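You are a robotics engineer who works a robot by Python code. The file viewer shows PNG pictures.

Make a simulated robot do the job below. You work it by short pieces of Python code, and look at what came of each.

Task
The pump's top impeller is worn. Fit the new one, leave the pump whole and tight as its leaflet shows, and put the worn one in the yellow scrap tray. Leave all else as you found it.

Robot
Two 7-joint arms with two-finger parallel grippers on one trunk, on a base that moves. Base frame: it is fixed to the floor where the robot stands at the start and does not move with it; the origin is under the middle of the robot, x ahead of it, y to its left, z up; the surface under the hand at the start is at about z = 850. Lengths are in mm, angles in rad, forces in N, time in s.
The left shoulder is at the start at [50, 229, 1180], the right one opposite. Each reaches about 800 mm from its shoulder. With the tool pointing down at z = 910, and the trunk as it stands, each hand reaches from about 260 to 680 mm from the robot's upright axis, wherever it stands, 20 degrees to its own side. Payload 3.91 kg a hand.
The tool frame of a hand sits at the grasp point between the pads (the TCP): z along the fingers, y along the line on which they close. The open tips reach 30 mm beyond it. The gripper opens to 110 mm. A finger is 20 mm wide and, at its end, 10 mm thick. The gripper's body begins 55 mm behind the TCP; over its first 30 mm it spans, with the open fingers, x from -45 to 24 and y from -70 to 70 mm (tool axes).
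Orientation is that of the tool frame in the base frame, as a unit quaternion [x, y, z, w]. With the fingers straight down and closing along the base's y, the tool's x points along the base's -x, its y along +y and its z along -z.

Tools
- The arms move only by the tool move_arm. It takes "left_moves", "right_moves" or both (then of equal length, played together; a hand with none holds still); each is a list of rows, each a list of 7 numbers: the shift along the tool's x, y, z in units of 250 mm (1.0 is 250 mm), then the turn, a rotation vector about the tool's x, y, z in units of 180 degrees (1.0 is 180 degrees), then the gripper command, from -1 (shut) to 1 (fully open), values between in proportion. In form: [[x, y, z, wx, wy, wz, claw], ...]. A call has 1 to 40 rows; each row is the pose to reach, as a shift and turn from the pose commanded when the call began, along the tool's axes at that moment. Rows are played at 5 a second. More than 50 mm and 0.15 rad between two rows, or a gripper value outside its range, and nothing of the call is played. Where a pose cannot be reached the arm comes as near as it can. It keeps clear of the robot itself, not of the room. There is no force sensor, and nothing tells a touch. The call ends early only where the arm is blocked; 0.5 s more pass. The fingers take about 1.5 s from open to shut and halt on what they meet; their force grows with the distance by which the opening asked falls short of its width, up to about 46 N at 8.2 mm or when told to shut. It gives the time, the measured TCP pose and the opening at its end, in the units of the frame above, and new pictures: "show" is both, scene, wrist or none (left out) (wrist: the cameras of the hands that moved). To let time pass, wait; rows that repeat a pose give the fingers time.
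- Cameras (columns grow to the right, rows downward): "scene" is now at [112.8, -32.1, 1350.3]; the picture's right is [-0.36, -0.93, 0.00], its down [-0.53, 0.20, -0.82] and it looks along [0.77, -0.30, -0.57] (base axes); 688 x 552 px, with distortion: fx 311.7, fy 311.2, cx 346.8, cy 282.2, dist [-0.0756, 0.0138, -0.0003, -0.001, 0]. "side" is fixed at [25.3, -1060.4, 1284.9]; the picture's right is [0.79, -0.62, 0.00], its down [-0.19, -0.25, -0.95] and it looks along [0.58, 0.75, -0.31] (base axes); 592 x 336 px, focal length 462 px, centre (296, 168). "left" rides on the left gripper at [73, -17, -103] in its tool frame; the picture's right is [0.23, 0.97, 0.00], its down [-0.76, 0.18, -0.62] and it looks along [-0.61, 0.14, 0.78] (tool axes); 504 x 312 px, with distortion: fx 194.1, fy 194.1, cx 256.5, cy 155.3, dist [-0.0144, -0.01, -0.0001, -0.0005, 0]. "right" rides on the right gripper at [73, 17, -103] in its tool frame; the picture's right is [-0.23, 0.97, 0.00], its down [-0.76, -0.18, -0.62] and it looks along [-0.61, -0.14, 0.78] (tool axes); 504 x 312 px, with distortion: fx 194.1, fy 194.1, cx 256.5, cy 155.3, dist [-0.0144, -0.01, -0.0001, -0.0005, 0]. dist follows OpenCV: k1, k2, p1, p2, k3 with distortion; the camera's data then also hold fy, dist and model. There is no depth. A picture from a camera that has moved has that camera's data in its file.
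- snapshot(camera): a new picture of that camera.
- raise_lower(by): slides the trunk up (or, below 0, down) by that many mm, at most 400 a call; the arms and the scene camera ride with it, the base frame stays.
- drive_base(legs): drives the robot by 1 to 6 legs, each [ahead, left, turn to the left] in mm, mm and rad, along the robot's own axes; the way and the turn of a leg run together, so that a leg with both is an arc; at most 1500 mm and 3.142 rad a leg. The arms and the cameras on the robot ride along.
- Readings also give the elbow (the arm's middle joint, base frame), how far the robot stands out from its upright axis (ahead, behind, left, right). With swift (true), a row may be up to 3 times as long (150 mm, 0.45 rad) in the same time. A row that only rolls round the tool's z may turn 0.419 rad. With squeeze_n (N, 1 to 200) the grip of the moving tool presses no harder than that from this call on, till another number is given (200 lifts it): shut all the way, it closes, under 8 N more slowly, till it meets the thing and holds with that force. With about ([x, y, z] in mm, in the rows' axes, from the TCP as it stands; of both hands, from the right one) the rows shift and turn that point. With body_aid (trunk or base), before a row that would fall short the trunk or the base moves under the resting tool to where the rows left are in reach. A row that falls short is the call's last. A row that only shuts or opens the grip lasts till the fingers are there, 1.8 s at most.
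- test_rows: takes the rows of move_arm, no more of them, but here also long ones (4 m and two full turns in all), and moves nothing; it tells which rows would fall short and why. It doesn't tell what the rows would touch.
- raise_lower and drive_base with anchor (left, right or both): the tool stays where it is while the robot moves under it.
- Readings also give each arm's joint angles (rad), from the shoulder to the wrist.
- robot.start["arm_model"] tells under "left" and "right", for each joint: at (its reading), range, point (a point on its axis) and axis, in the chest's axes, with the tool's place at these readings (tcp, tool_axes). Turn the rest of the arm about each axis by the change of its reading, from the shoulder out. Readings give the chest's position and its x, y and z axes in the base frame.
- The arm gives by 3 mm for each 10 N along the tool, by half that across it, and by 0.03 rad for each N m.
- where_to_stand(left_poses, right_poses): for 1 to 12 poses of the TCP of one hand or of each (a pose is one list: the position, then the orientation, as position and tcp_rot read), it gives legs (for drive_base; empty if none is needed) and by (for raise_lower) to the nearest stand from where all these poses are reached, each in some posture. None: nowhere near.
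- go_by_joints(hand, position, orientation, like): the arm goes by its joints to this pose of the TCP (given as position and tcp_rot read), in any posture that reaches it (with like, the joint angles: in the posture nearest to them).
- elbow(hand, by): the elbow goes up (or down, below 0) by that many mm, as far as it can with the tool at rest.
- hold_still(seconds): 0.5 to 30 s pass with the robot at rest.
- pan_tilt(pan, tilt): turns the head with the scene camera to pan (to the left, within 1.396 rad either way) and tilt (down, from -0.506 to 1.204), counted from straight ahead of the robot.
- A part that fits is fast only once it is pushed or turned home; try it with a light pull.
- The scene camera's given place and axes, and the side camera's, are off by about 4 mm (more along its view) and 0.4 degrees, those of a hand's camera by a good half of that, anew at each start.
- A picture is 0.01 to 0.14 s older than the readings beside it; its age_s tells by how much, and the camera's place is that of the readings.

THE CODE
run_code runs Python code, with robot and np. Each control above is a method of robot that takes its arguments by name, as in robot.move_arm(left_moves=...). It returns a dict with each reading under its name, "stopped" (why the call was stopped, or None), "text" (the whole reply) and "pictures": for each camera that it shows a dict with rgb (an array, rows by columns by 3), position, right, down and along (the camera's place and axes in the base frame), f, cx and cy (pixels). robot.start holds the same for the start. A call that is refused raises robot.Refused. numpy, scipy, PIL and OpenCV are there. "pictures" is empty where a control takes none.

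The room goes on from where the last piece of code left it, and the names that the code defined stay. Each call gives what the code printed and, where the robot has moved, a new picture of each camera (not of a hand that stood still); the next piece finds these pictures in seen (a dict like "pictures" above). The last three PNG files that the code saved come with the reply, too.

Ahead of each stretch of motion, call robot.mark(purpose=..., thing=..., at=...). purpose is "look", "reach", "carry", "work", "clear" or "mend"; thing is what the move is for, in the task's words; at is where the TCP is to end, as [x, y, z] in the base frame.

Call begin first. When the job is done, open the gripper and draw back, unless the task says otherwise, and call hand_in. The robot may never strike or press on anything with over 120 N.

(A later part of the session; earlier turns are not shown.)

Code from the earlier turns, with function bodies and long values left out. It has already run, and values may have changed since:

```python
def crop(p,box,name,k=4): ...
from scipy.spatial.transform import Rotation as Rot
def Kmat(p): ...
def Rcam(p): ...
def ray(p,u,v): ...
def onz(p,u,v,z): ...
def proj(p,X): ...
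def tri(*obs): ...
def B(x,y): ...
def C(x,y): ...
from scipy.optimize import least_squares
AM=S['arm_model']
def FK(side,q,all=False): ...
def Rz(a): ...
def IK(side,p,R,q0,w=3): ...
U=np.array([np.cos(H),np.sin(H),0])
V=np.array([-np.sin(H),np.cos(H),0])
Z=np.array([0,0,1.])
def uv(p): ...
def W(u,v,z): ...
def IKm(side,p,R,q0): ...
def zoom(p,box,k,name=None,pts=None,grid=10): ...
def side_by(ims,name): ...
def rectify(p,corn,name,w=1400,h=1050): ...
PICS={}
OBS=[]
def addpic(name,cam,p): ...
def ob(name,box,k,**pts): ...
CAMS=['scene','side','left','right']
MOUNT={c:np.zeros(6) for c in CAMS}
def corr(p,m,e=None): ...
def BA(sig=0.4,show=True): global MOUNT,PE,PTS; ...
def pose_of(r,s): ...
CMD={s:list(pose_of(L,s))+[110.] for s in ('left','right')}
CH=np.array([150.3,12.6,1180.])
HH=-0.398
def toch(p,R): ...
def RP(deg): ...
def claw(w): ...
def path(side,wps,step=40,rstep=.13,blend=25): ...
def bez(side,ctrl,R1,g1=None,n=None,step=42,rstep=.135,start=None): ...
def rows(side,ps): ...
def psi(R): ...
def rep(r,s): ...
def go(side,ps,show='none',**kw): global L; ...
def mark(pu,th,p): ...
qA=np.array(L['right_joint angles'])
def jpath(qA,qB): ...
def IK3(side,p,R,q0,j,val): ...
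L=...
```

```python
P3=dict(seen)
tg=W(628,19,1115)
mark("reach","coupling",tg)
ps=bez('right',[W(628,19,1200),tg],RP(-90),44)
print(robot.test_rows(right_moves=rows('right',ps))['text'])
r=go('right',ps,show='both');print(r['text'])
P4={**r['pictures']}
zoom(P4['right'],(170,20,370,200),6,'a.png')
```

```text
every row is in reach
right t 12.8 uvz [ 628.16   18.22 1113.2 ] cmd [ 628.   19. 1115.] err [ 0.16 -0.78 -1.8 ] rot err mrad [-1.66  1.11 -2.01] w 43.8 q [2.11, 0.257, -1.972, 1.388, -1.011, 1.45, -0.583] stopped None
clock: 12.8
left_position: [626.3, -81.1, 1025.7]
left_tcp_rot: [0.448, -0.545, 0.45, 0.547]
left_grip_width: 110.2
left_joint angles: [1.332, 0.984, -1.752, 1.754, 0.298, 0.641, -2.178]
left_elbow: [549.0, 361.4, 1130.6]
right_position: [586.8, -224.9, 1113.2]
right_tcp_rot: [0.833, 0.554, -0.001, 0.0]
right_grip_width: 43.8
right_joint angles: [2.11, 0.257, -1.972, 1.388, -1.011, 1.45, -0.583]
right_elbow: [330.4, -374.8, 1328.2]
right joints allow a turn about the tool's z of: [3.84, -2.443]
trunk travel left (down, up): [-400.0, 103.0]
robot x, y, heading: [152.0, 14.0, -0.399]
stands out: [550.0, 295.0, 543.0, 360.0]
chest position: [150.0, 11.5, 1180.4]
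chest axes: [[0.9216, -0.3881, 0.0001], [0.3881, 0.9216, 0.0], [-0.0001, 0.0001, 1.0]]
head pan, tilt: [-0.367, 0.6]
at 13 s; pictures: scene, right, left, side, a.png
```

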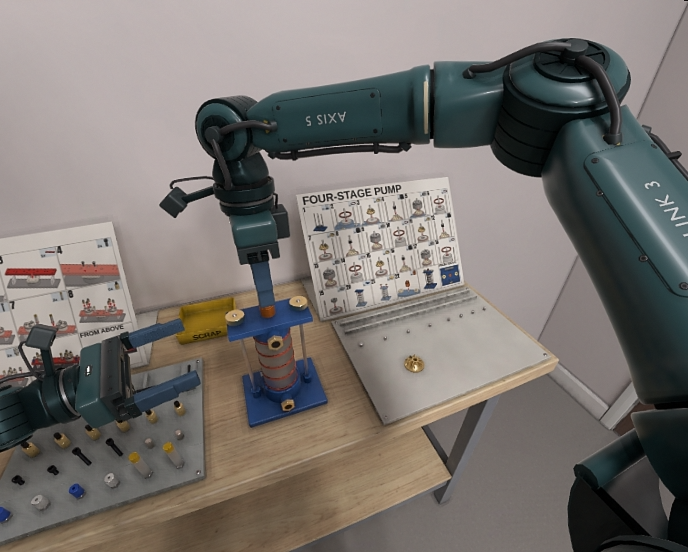

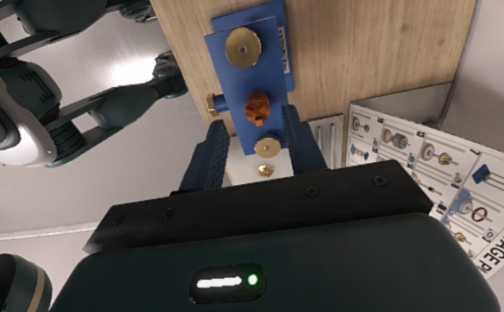

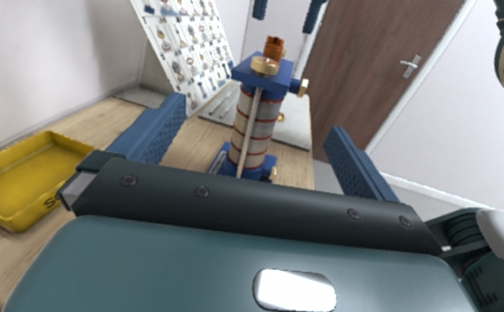

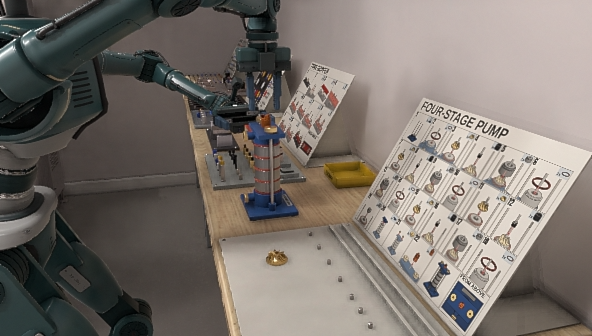

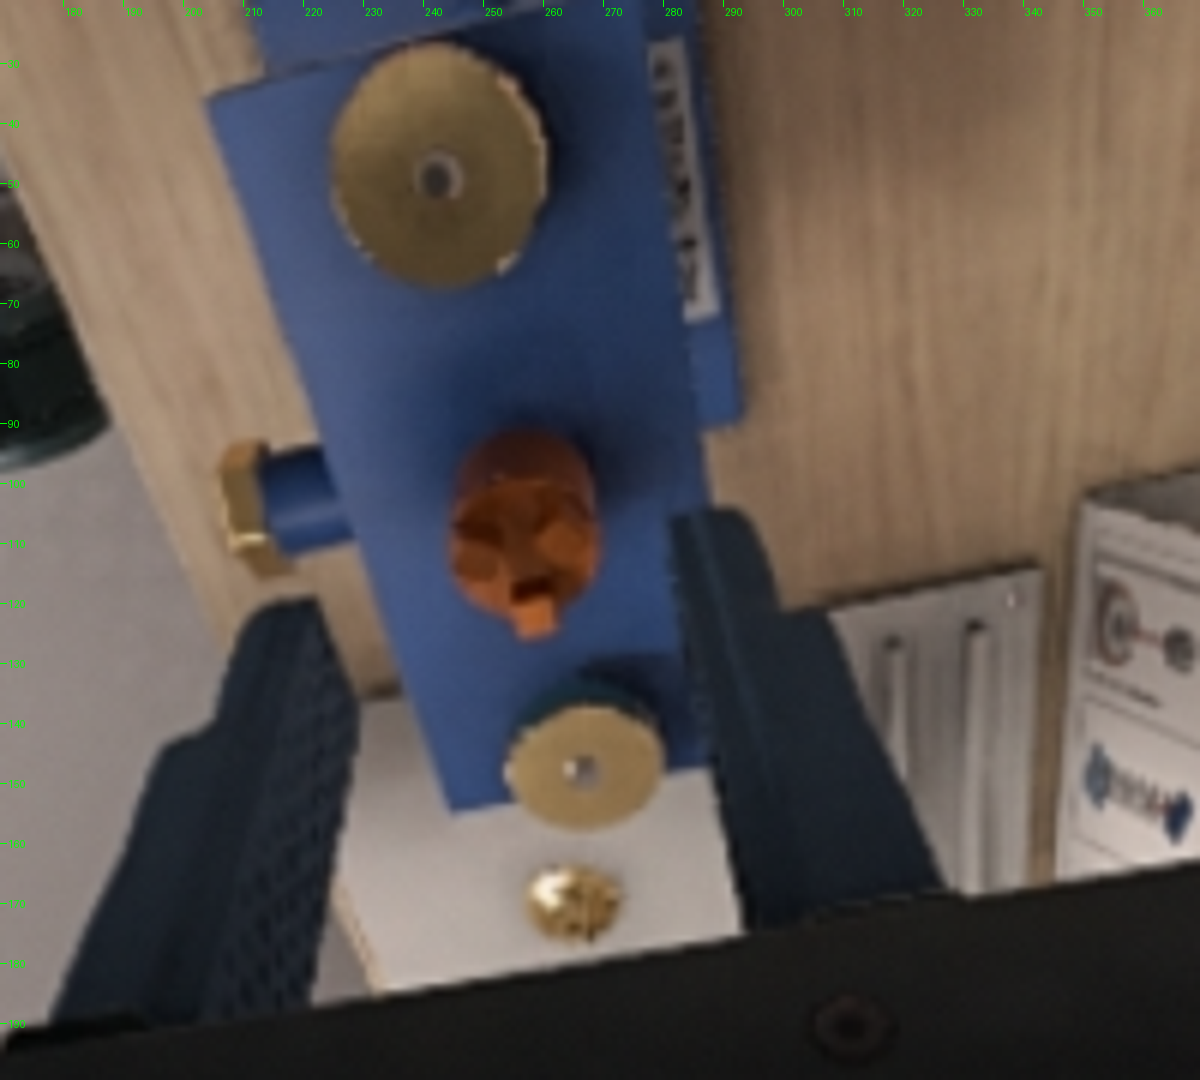

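```python
P4.update(seen)
side_by([zoom(P4['left'],(222,0,332,110),7),zoom(P4['left'],(200,100,290,190),7)],'a.png')
side_by([zoom(P4['right'],(200,105,245,150),12),zoom(P4['right'],(270,92,315,137),12)],'b.png')
side_by([zoom(P3['right'],(355,0,425,45),10),zoom(P3['right'],(240,10,340,110),7)],'c.png')
def toolcam(side,m=None):
    # camera in tool frame
    s=1 if side=='right' else -1
    al=-np.array([73,17*s,0.]);al/=np.linalg.norm(al);rt=np.array([al[1],-al[0],0]);
    t=np.radians(38.6);a=al*np.sin(t)+Z*np.cos(t)
    q=dict(P4[side]);q['position']=np.array([73,17.*s,-103]);q['right']=rt;q['along']=a;q['down']=np.cross(a,rt)
    return q if m is None else corr(q,m)
p,R=pose_of(L,'right');print(R.T@(P4['right']['position']-p),(Rcam(P4['right'])@R).round(4)*1000,Rcam(toolcam('right'))*1000)
tc=toolcam('right',MOUNT['right'])
print(proj(tc,[[x,y*21.9,30] for y in(-1,1) for x in(10,-10)]))
print(proj(toolcam('right'),[[x,y*21.9,30] for y in(-1,1) for x in(10,-10)]))
```

```text
[  73.6    16.01 -103.84] [[-229.1  973.4   -0.5]
 [-761.9 -179.6 -622.2]
 [-605.7 -142.2  782.9]] [[-226.81  973.94    0.  ]
 [-761.15 -177.25 -623.88]
 [-607.62 -141.5   781.52]]
[[221.49 117.65]
 [229.53 138.76]
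 [277.79 105.6 ]
 [281.77 128.48]]
[[225.51 118.37]
 [233.36 139.63]
 [282.6  106.14]
 [286.28 129.21]]
at 13 s; pictures: a.png, b.png, c.png
```

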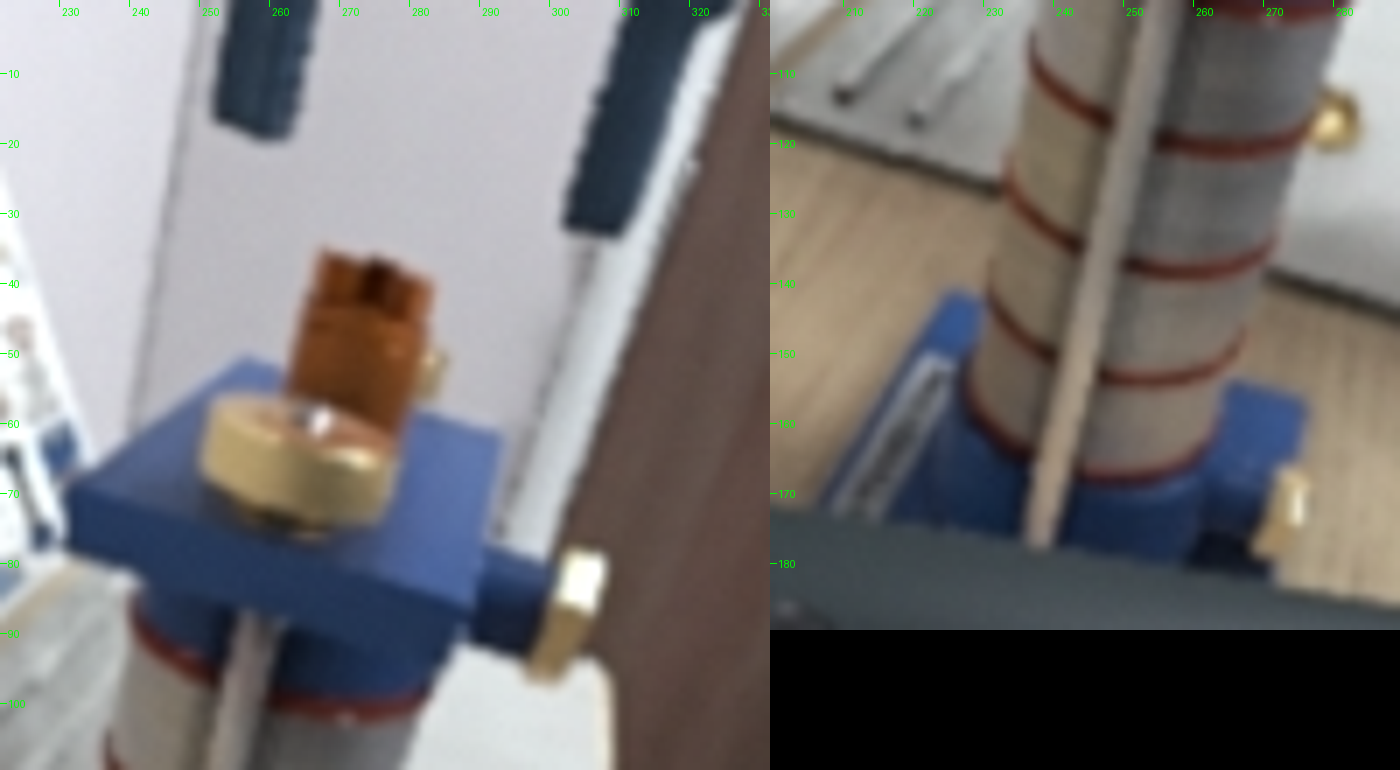

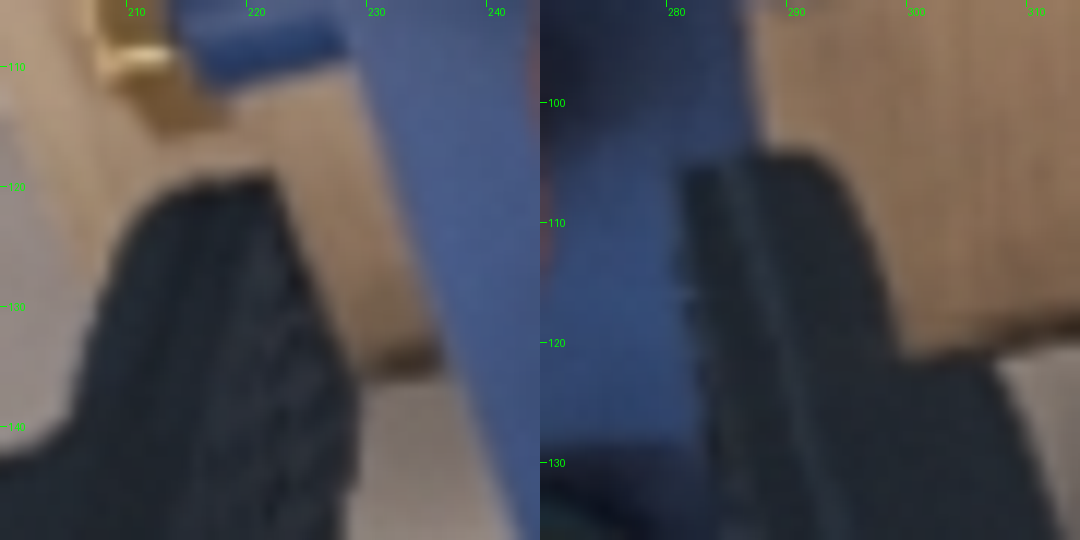

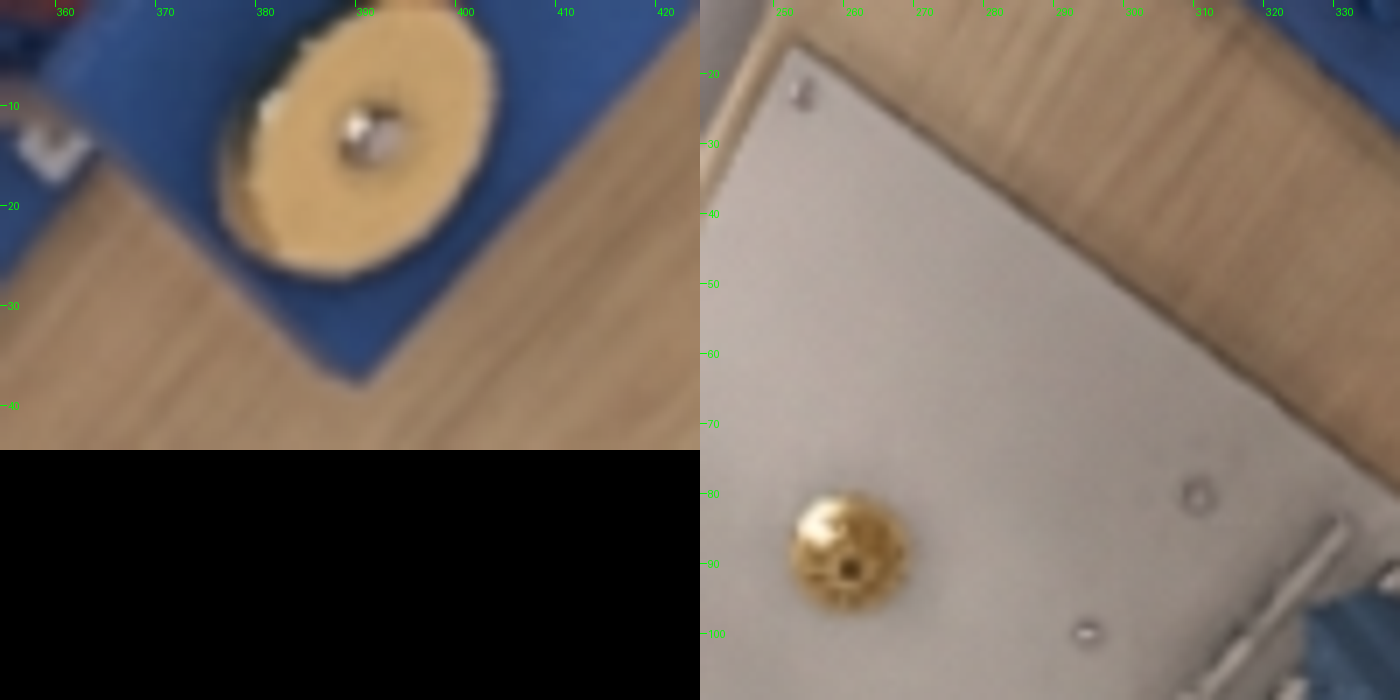

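```python
addpic('right3','right',P3['right']);addpic('right4','right',P4['right']);addpic('left4','left',P4['left'])
ob('right4',(170,20),6,nL=(437,180),nR=(585,769),hFL=(207,98),hFR=(450,812),bBR=(745,422),sBL=(1015,600))
ob('right3',(355,0),10,nR=(378,140),hBR=(362,385))
ob('right3',(240,10),7,imp=(851-700,569),sFL=(802-700,95),g1=(1198-700,497),g2=(1087-700,632))
ob('left4',(222,0),7,nL=(320,412),hBL=(68,490),hFL=(476,610),hFR=(502,434),hBR=(247,357))
ob('left4',(200,100),7,bBR=(958-770,290),bFR=(1308-770,398))
side_by([zoom(P3['right'],(165,115,205,160),12),zoom(P3['right'],(315,85,355,130),12)],'a.png')
TOBS=[(-21.9,222.3,118.7),(21.9,281.3,105.5)]
def BA(sig=0.4,show=True,only=None):
    global PTS,MOUNT,PE,TIP
    names=sorted({o[1] for o in OBS if sum(x[1]==o[1] for x in OBS)>1});pn=list(PICS)
    X0=np.array([PTS[n] if n in PTS else tri(*[(PICS[o[0]][1],o[2],o[3]) for o in OBS if o[1]==n])[0] for n in names])
    idx={p:np.array([(names.index(o[1]),o[2],o[3]) for o in OBS if o[0]==p and o[1] in names]) for p in pn}
    ms=np.array([[3,3,4,.005,.005,.005]]*2+[[1.6,1.6,2.2,.003,.003,.003]]*2)
    es=np.array([[1.,1.,.6,.0015,.0015,.002] if p in('scene0','left0','right0') else [.5,.5,.5,.0015,.0015,.0015] for p in pn])
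    n0=27+6*len(pn);T=np.array(TOBS)
    def un(x): return x[:24].reshape(4,6)*ms,x[27:n0].reshape(-1,6)*es,x[n0:].reshape(-1,3)
    def f(x):
        m,e,X=un(x);out=[x[:n0]]
        for i,p in enumerate(pn):
            a=idx[p]
            if not len(a): continue
            c=corr(PICS[p][1],m[CAMS.index(PICS[p][0])],e[i])
            out.append(((proj(c,X[a[:,0].astype(int)])-a[:,1:])/sig).ravel())
        tp=np.c_[np.full(len(T),9.7+.6*x[24]),T[:,0]+np.sign(T[:,0])*x[25],np.full(len(T),30+.6*x[26])]
        out.append(((proj(toolcam('right',m[3]),tp)-T[:,1:])/.4).ravel())
        return np.concatenate(out)
    r=least_squares(f,np.r_[np.zeros(n0),X0.ravel()],loss='soft_l1',f_scale=2,x_scale='jac',max_nfev=25)
    m,e,X=un(r.x);MOUNT=dict(zip(CAMS,m));PE=dict(zip(pn,e));PTS=dict(zip(names,X));TIP=r.x[24:27]
    sd_=np.sqrt(np.diag(np.linalg.inv(r.jac.T@r.jac)))[n0:].reshape(-1,3)
    if show:
        for n,s in zip(names,sd_):
            if only is None or n in only: print(n,uv(PTS[n]),s)
        for c in CAMS: print(c,MOUNT[c][:3],MOUNT[c][3:]*1000)
        print('rms px',np.sqrt(np.mean((r.fun[n0:]*sig)**2)),'tip',TIP,r.fun[-2*len(T):]*.4)
BA()
def cp(name): return corr(PICS[name][1],MOUNT[PICS[name][0]],PE.get(name))
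def circ(c,r,n=36):
    a=np.linspace(0,2*np.pi,n,endpoint=False);return np.array(c)+r*(np.outer(np.cos(a),U)+np.outer(np.sin(a),V))
AX=(PTS['nL']+PTS['nR'])/2;AX[2]=0
def model(): return np.vstack([circ(AX+Z*z,10.5,16) for z in(1041,1061,1068)]+[circ(PTS[n]*[1,1,0]+Z*z,14,24) for n in('nL','nR') for z in (1044,1052)])
side_by([zoom(P4['right'],(200,20,300,165),7,pts=proj(cp('right4'),model())),zoom(P4['left'],(222,20,322,110),7,pts=proj(cp('left4'),model()))],'b.png')
```

```text
bBL [683.25  86.7  863.87] [6.78 2.12 7.1 ]
bBR [684.47 -52.01 861.37] [0.7  0.85 1.14]
bFL [574.71  86.69 863.03] [0.81 0.8  1.34]
bFR [575.04 -50.72 861.28] [0.63 0.73 1.1 ]
g1 [ 678.06 -161.6   862.84] [0.81 0.88 1.23]
g2 [ 678.05 -219.97  862.79] [0.79 0.92 1.22]
hBL [ 659.75   80.02 1040.77] [0.6  0.96 0.81]
hBR [ 658.13  -43.44 1041.98] [0.63 0.78 0.89]
hFL [ 600.76   80.09 1041.05] [0.48 0.69 0.76]
hFR [ 600.4   -43.39 1041.48] [0.49 0.63 0.84]
imp [ 590.45 -240.77  875.88] [0.65 0.8  1.14]
nL [ 629.46   66.17 1056.7 ] [0.47 0.67 0.77]
nR [ 629.63  -29.47 1055.98] [0.47 0.62 0.84]
pB [574.48  18.02 881.2 ] [0.88 0.75 1.4 ]
pT [ 578.27   18.6  1028.35] [0.71 0.7  0.98]
sBL [ 770.01 -136.86  858.29] [0.87 1.   1.27]
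sFL [ 507.29 -135.78  858.34] [0.75 0.78 1.27]
sFR [ 509.03 -522.67  853.1 ] [1.21 4.63 4.36]
scene [-1.31 -1.28 -0.65] [-1.24  0.99  3.13]
side [-1.58  2.34  0.2 ] [-2.42 -0.88  4.25]
left [-1.72  2.72 -0.64] [-0.01 -1.08  4.19]
right [ 1.46  1.51 -2.81] [-1.36  3.7   0.55]
rms px 0.2797923121435115 tip [-0.94  1.23 -0.47] [-0.05 -0.39 -0.07  0.17]
at 13 s; pictures: a.png, b.png
```

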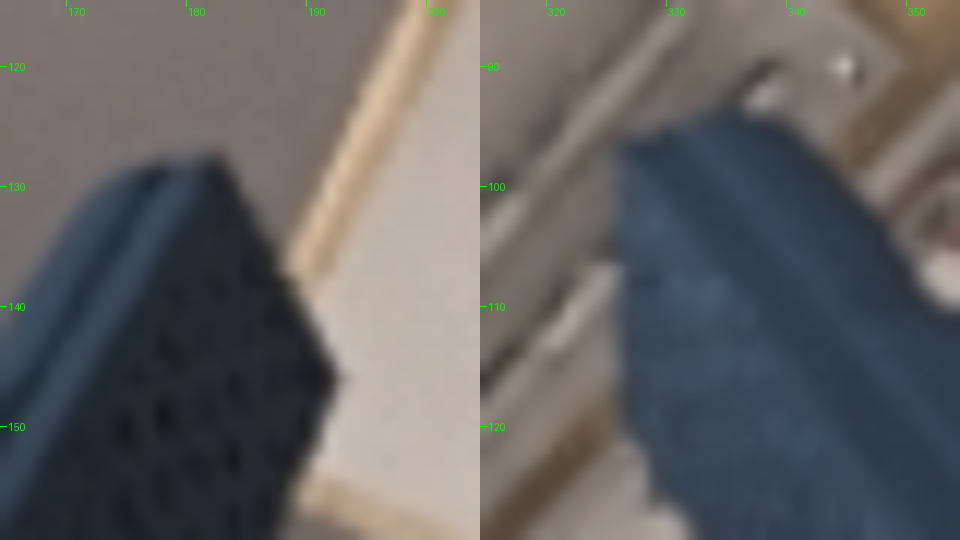

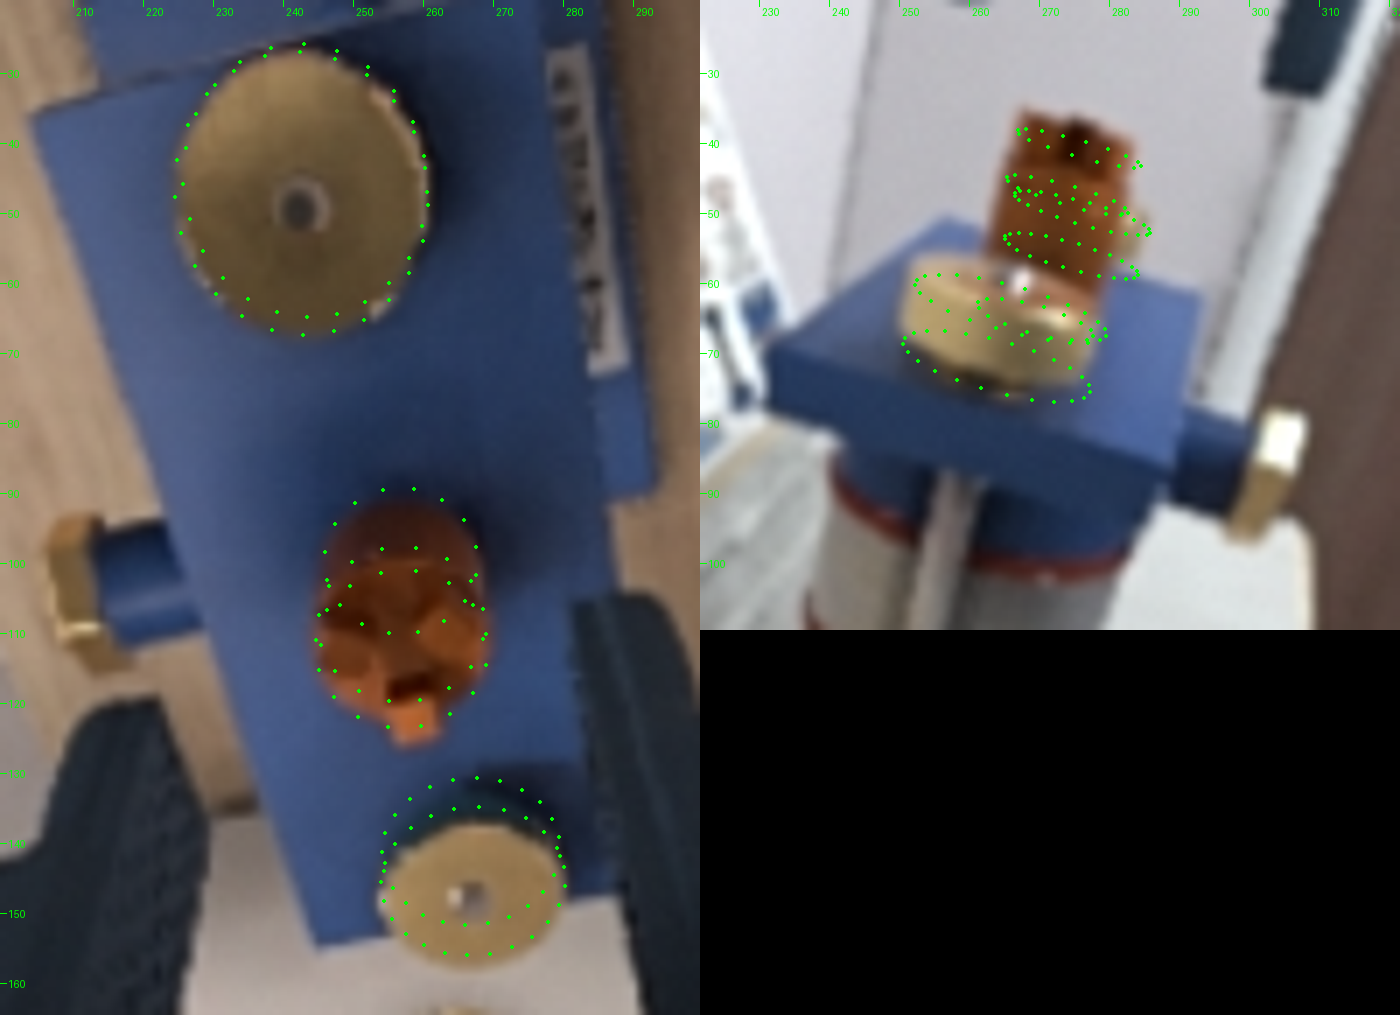

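```python
TOBS+=[(-54.9,182.8,127.2),(54.9,325.8,96.6)]
BA(only=['nL','nR','hFL','imp'])
AX=(PTS['nL']+PTS['nR'])/2;AX[2]=0
def hold(side,w=None,n=1):
    p,R,g=CMD[side];return [[p.copy(),R.copy(),g if w is None else w] for _ in range(n)]
def then(ps,p=None,R=None,w=None,step=40,rstep=.13,n=None):
    a=ps[-1];b=[a[0] if p is None else np.array(p,float),a[1] if R is None else R,a[2] if w is None else w]
    rv=Rot.from_matrix(b[1]@a[1].T).as_rotvec()
    n=n or max(1,int(np.ceil(max(np.linalg.norm(b[0]-a[0])/step,np.linalg.norm(rv)/rstep)-1e-9)))
    for j in range(1,n+1):
        t=j/n;ps.append([a[0]+(b[0]-a[0])*t,Rot.from_rotvec(rv*t).as_matrix()@a[1],a[2]+(b[2]-a[2])*t])
    return ps
def st(side='right'): return [[CMD[side][0].copy(),CMD[side][1].copy(),CMD[side][2]]]
tg=AX+W(0,.4,1077.5)
mark("reach","coupling",tg)
ps=then(st(),tg,w=34,step=14)[1:]
r=go('right',ps,show='both');G={'coupling_pre':r}
r=go('right',hold('right',0),show='both');G['coupling_grip']=r
side_by([zoom(G[k]['pictures']['right'],(205,70,310,190),6) for k in('coupling_pre','coupling_grip')],'a.png')
```

```text
hFL [ 600.84   80.16 1041.01] [0.48 0.65 0.73]
imp [ 590.52 -240.65  875.85] [0.65 0.8  1.12]
nL [ 629.54   66.25 1056.66] [0.46 0.64 0.73]
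nR [ 629.69  -29.37 1055.96] [0.47 0.6  0.78]
scene [-1.4  -1.27 -0.56] [-1.22  0.97  3.16]
side [-1.56  2.35  0.32] [-2.39 -0.88  4.24]
left [-1.76  2.74 -0.58] [-0.02 -1.    4.18]
right [ 1.65  1.39 -2.83] [-1.46  3.74  0.57]
rms px 0.2811453086281838 tip [-1.08  1.22 -0.49] [-0.24 -0.16 -0.33  0.43  0.26 -0.23  0.29 -0.24]
right t 13.7 uvz [ 630.46   18.42 1075.3 ] cmd [ 629.61   18.84 1077.5 ] err [ 0.84 -0.41 -2.2 ] rot err mrad [ 0.   0.  -0.9] w 33.8 q [2.053, 0.26, -1.998, 1.417, -1.058, 1.382, -0.567] stopped None
right t 14.9 uvz [ 630.01   18.45 1075.4 ] cmd [ 629.61   18.84 1077.5 ] err [ 0.4  -0.38 -2.1 ] rot err mrad [-2.22  3.88 -0.9 ] w 20.9 q [2.053, 0.26, -1.998, 1.419, -1.058, 1.384, -0.565] stopped None
at 15 s; pictures: scene, right, side, a.png
```

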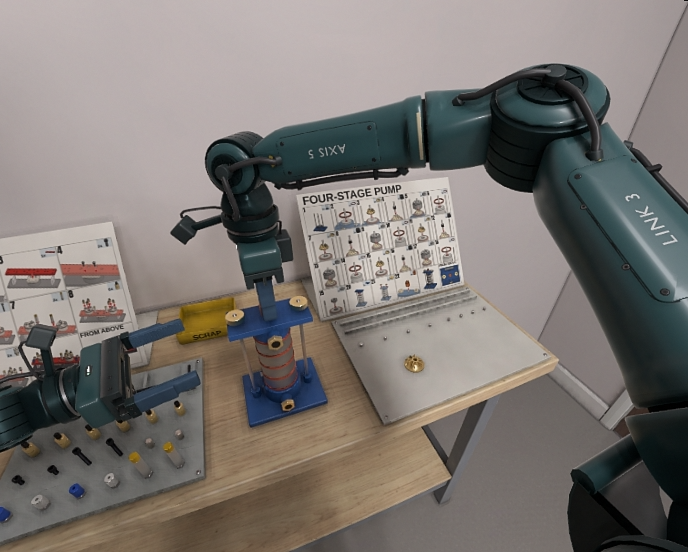

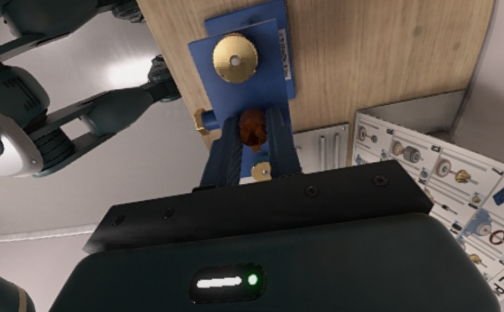

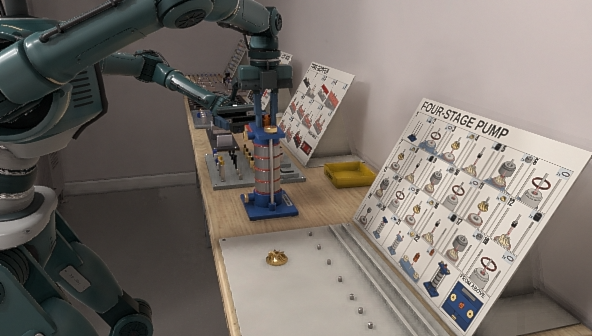

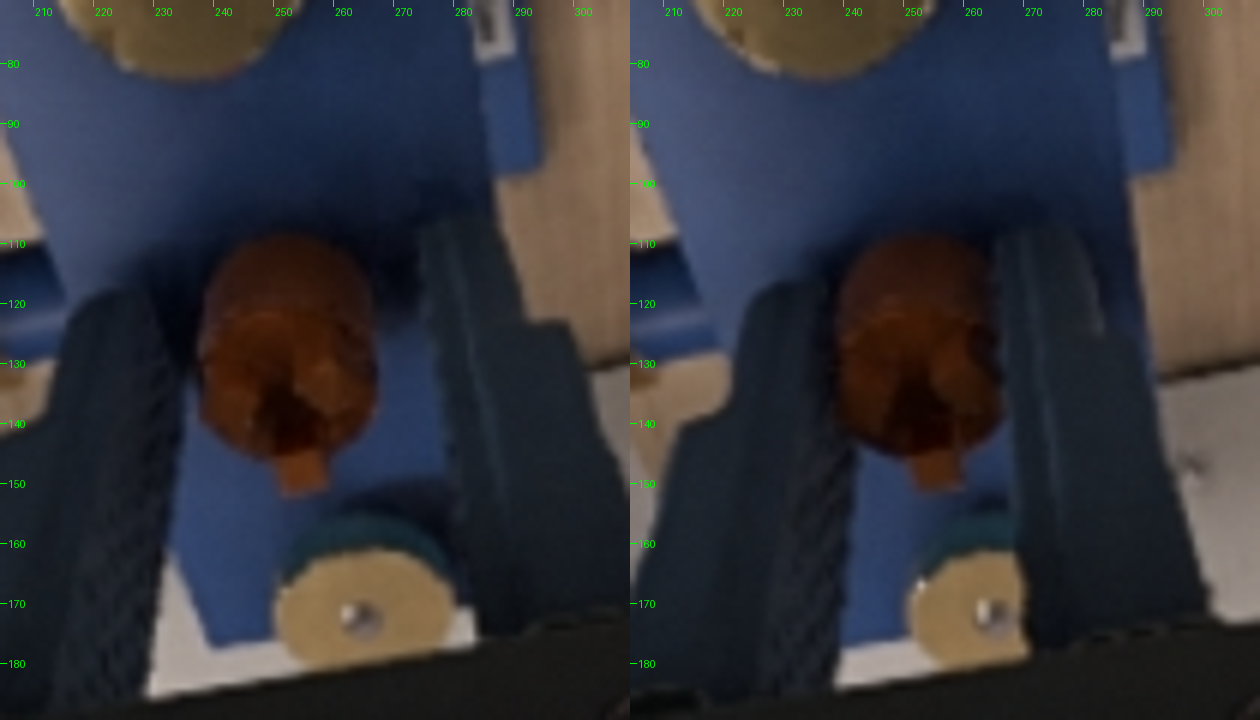

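```python
tg=CMD['right'][0]+Z*12
mark("work","coupling",tg)
r=go('right',then(st(),tg,step=3)[1:],show='both');G['coupling_pull']=r
lf=robot.snapshot(camera='left')['pictures']['left']
side_by([zoom(r['pictures']['right'],(190,20,320,190),5),zoom(lf,(222,0,332,130),6)],'a.png')
side_by([zoom(G[k]['pictures']['scene'],(220,280,340,435),6) for k in('coupling_grip','coupling_pull')],'b.png')
```

```text
right t 16.1 uvz [ 630.86   17.72 1090.  ] cmd [ 629.61   18.84 1089.5 ] err [ 1.24 -1.11  0.5 ] rot err mrad [ 0.   0.  -0.9] w 20.8 q [2.07, 0.26, -1.984, 1.408, -1.047, 1.407, -0.569] stopped None
at 16 s; pictures: scene, right, side, a.png, b.png
```

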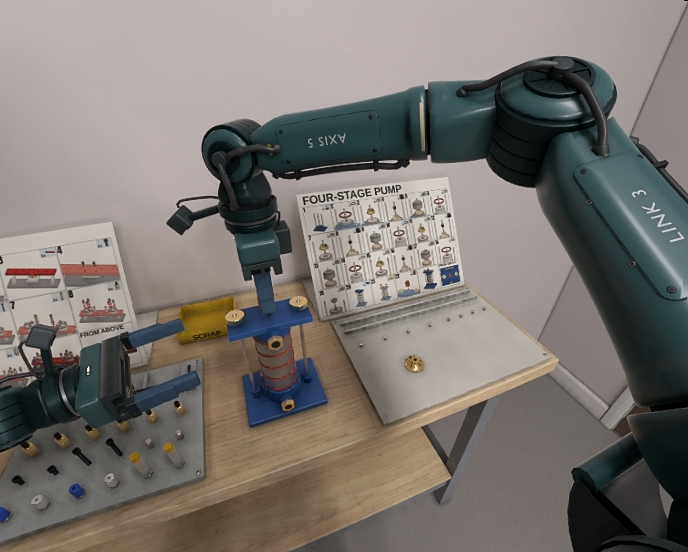

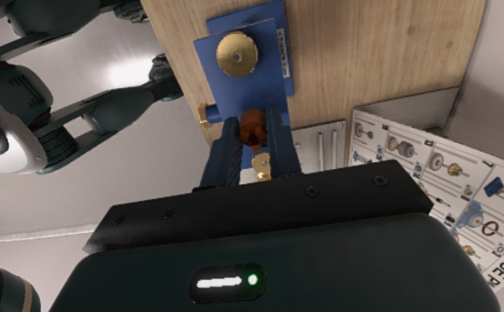

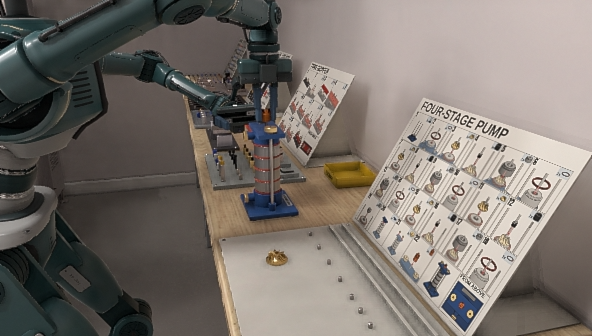

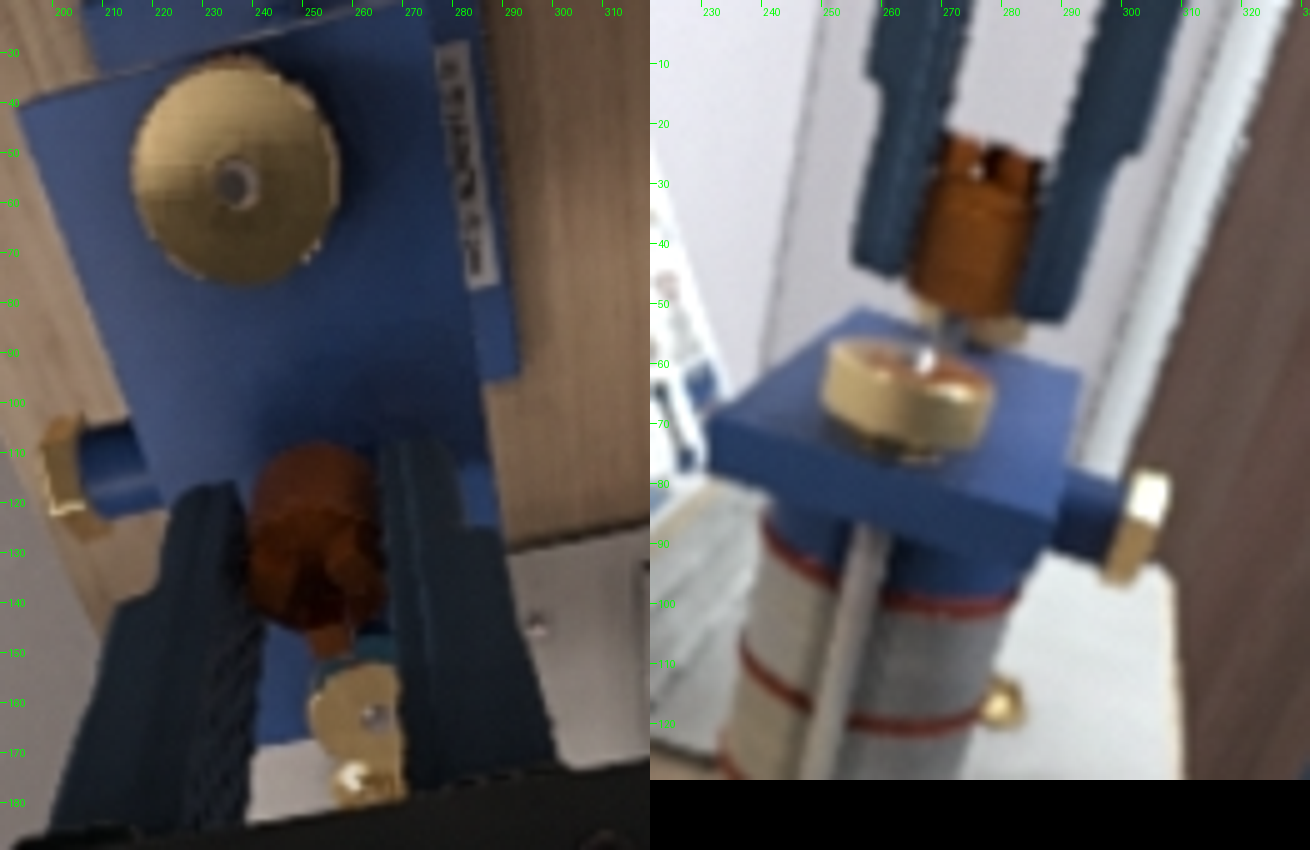

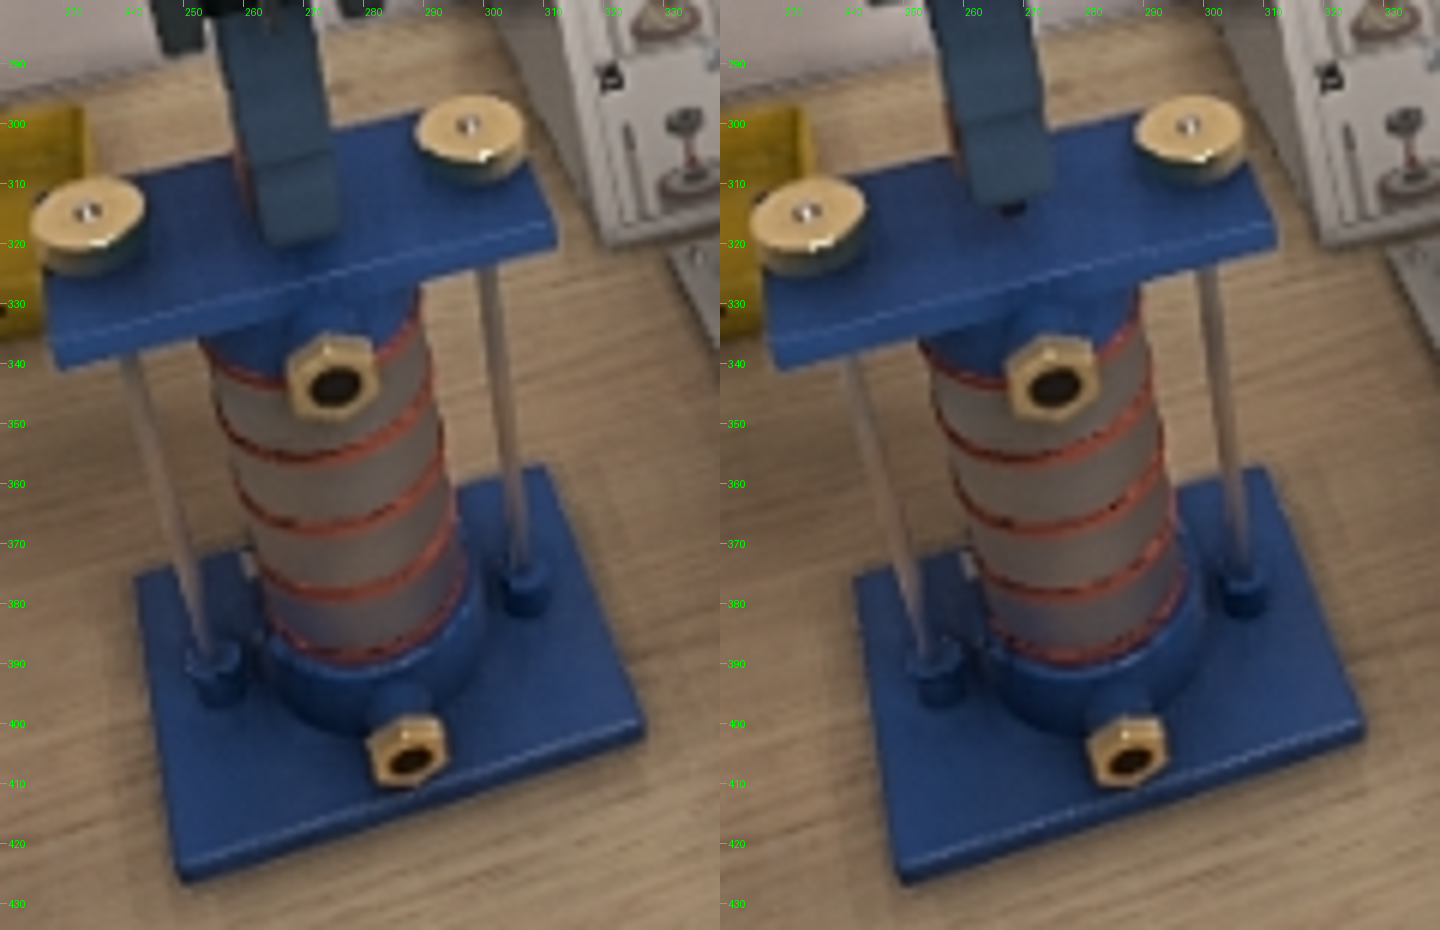

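```python
def join(ps,ctrl,R=None,w=None,**kw): return ps+bez('right',ctrl,R,w,start=ps[-1],**kw)
p0=CMD['right'][0];SP={'coupling':W(535,-155,0)}
tg=SP['coupling']+Z*900
mark("carry","coupling",SP['coupling']+Z*888)
ps=then(st(),p0+Z*14,step=14)
ps=join(ps,[p0+Z*55,SP['coupling']+Z*1150,SP['coupling']+Z*925])
ps=then(ps,tg,step=14)[1:]
print(robot.test_rows(right_moves=rows('right',ps))['text'])
r=go('right',ps,show='both');P5=r['pictures']
P5['side']=robot.snapshot(camera='side')['pictures']['side'];P5['left']=robot.snapshot(camera='left')['pictures']['left']
zoom(P5['right'],(100,0,420,200),4,'a.png')
side_by([zoom(P5['side'],(205,190,275,260),10),zoom(P5['left'],(240,30,300,90),10)],'b.png')
```

```text
every row is in reach
right t 19.0 uvz [ 532.95 -153.87  901.3 ] cmd [ 535. -155.  900.] err [-2.05  1.13  1.3 ] rot err mrad [ 0.   0.  -0.9] w 20.8 q [1.815, 0.86, -2.189, 2.005, -1.604, 1.117, -0.469] stopped None
at 19 s; pictures: scene, right, side, a.png, b.png
```

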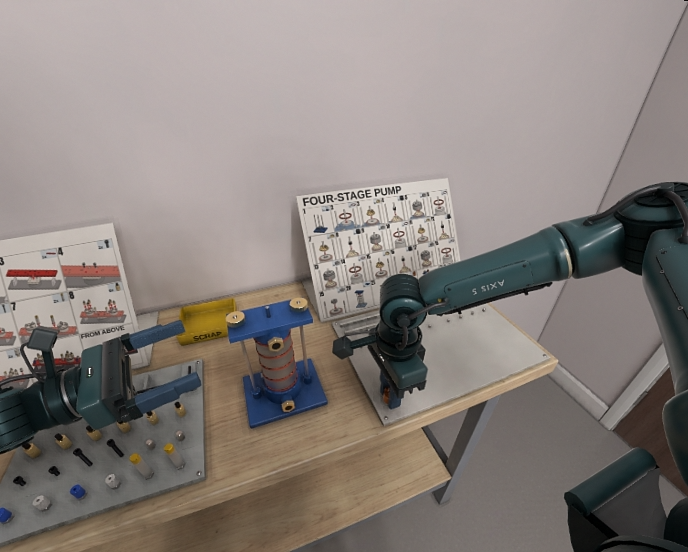

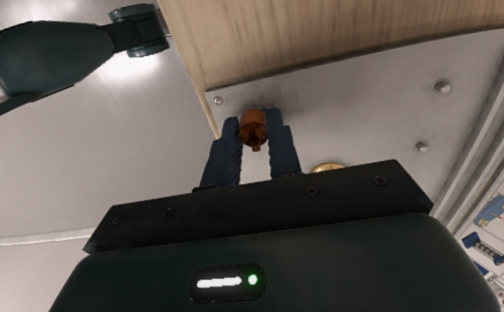

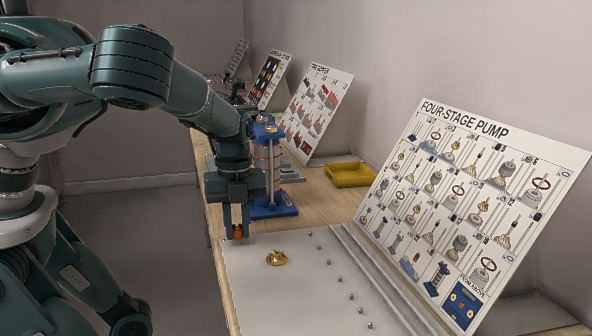

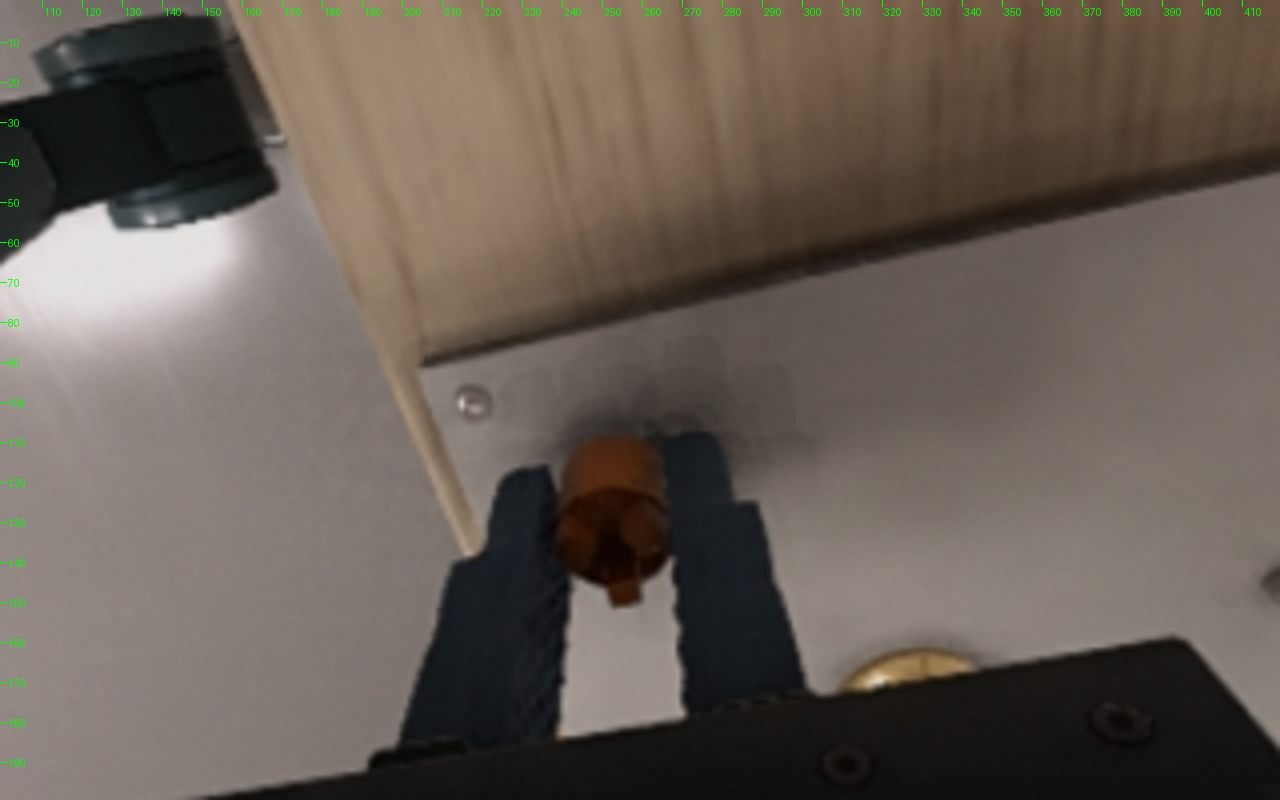

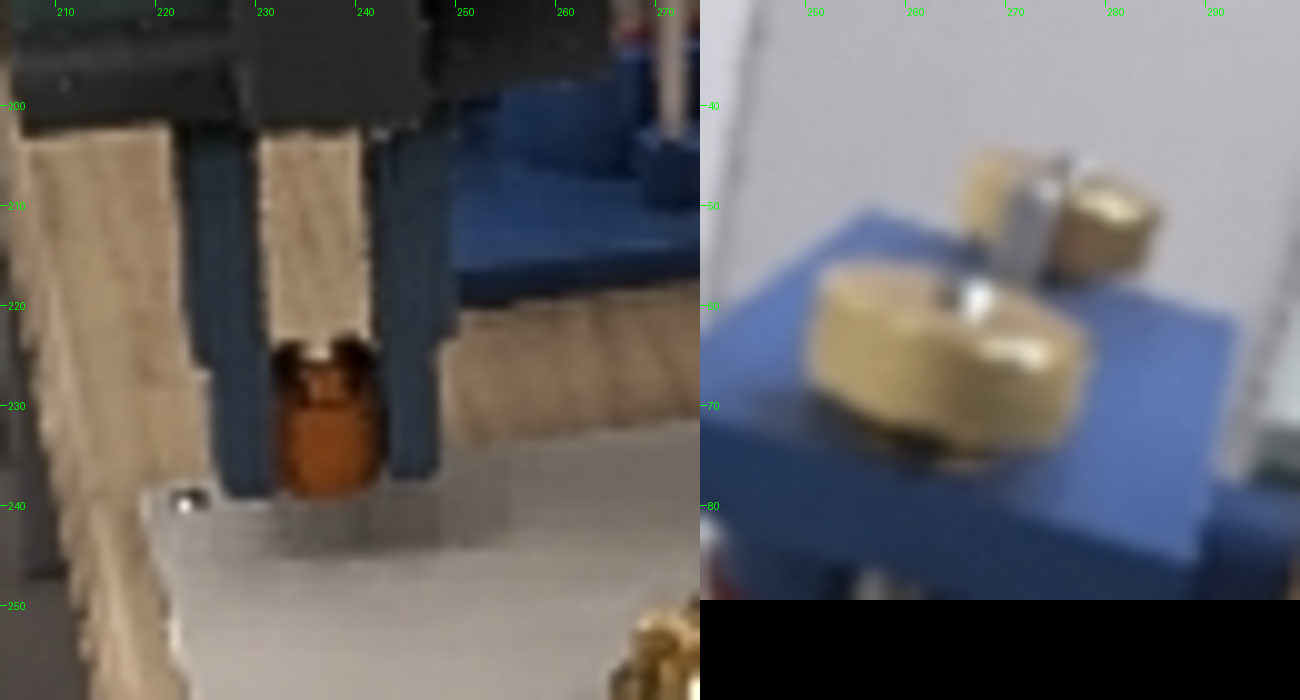

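```python
addpic('right5','right',P5['right']);addpic('right4b','right',G['coupling_pre']['pictures']['right'])
ob('right5',(100,0),4,sFL=(473,403),cFL=(420,368))
ob('right3',(240,10),7,cFL=(793-700,45))
ob('side0',(205,190),10,cFL=(138,492))
ob('right0',(40,30),4,cFL=(886,195))
ob('scene0',(390,170),5,cFL=(183,1060))
ob('right4b',(205,70),6,nR=(363,619))
side_by([zoom(P5['right'],(410,70,460,160),8),zoom(G['coupling_pre']['pictures']['right'],(180,10,300,100),8)],'a.png')
BA(only=['nL','nR','cFL','sFL','imp','g1'])
r=robot.snapshot(camera='right');rep(r,'right')
```

```text
cFL [ 499.96 -127.29  856.71] [0.56 0.59 1.08]
g1 [ 678.71 -161.73  862.53] [0.74 0.8  1.17]
imp [ 591.04 -240.88  875.48] [0.59 0.72 1.08]
nL [ 629.93   65.97 1056.5 ] [0.42 0.61 0.71]
nR [ 630.12  -29.71 1055.79] [0.38 0.54 0.72]
sFL [ 508.07 -135.95  857.83] [0.54 0.59 1.08]
scene [-1.23 -0.95 -0.19] [-0.51  1.01  3.91]
side [-1.31  3.03  0.83] [-2.03 -0.57  3.29]
left [-2.11  2.59 -0.31] [-0.66 -1.17  4.38]
right [ 1.58  1.25 -2.35] [-1.89  3.89  1.21]
rms px 0.27903751500190244 tip [-1.15  1.1  -0.44] [-0.14 -0.16 -0.37  0.42  0.24 -0.18  0.38 -0.3 ]
Traceback (most recent call last):
  File "code21", line 11, in <module>
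    r=robot.snapshot(camera='right');rep(r,'right')
                                     ~~~^^^^^^^^^^^
  File "code9", line 35, in rep
    p,R=pose_of(r,s)
        ~~~~~~~^^^^^
  File "code9", line 3, in pose_of
    def pose_of(r,s): return np.array(r[s+'_position'],float),Rot.from_quat(r[s+'_tcp_rot']).as_matrix()
                                      ~^^^^^^^^^^^^^^^
KeyError: 'right_position'
at 19 s; pictures: a.png
```

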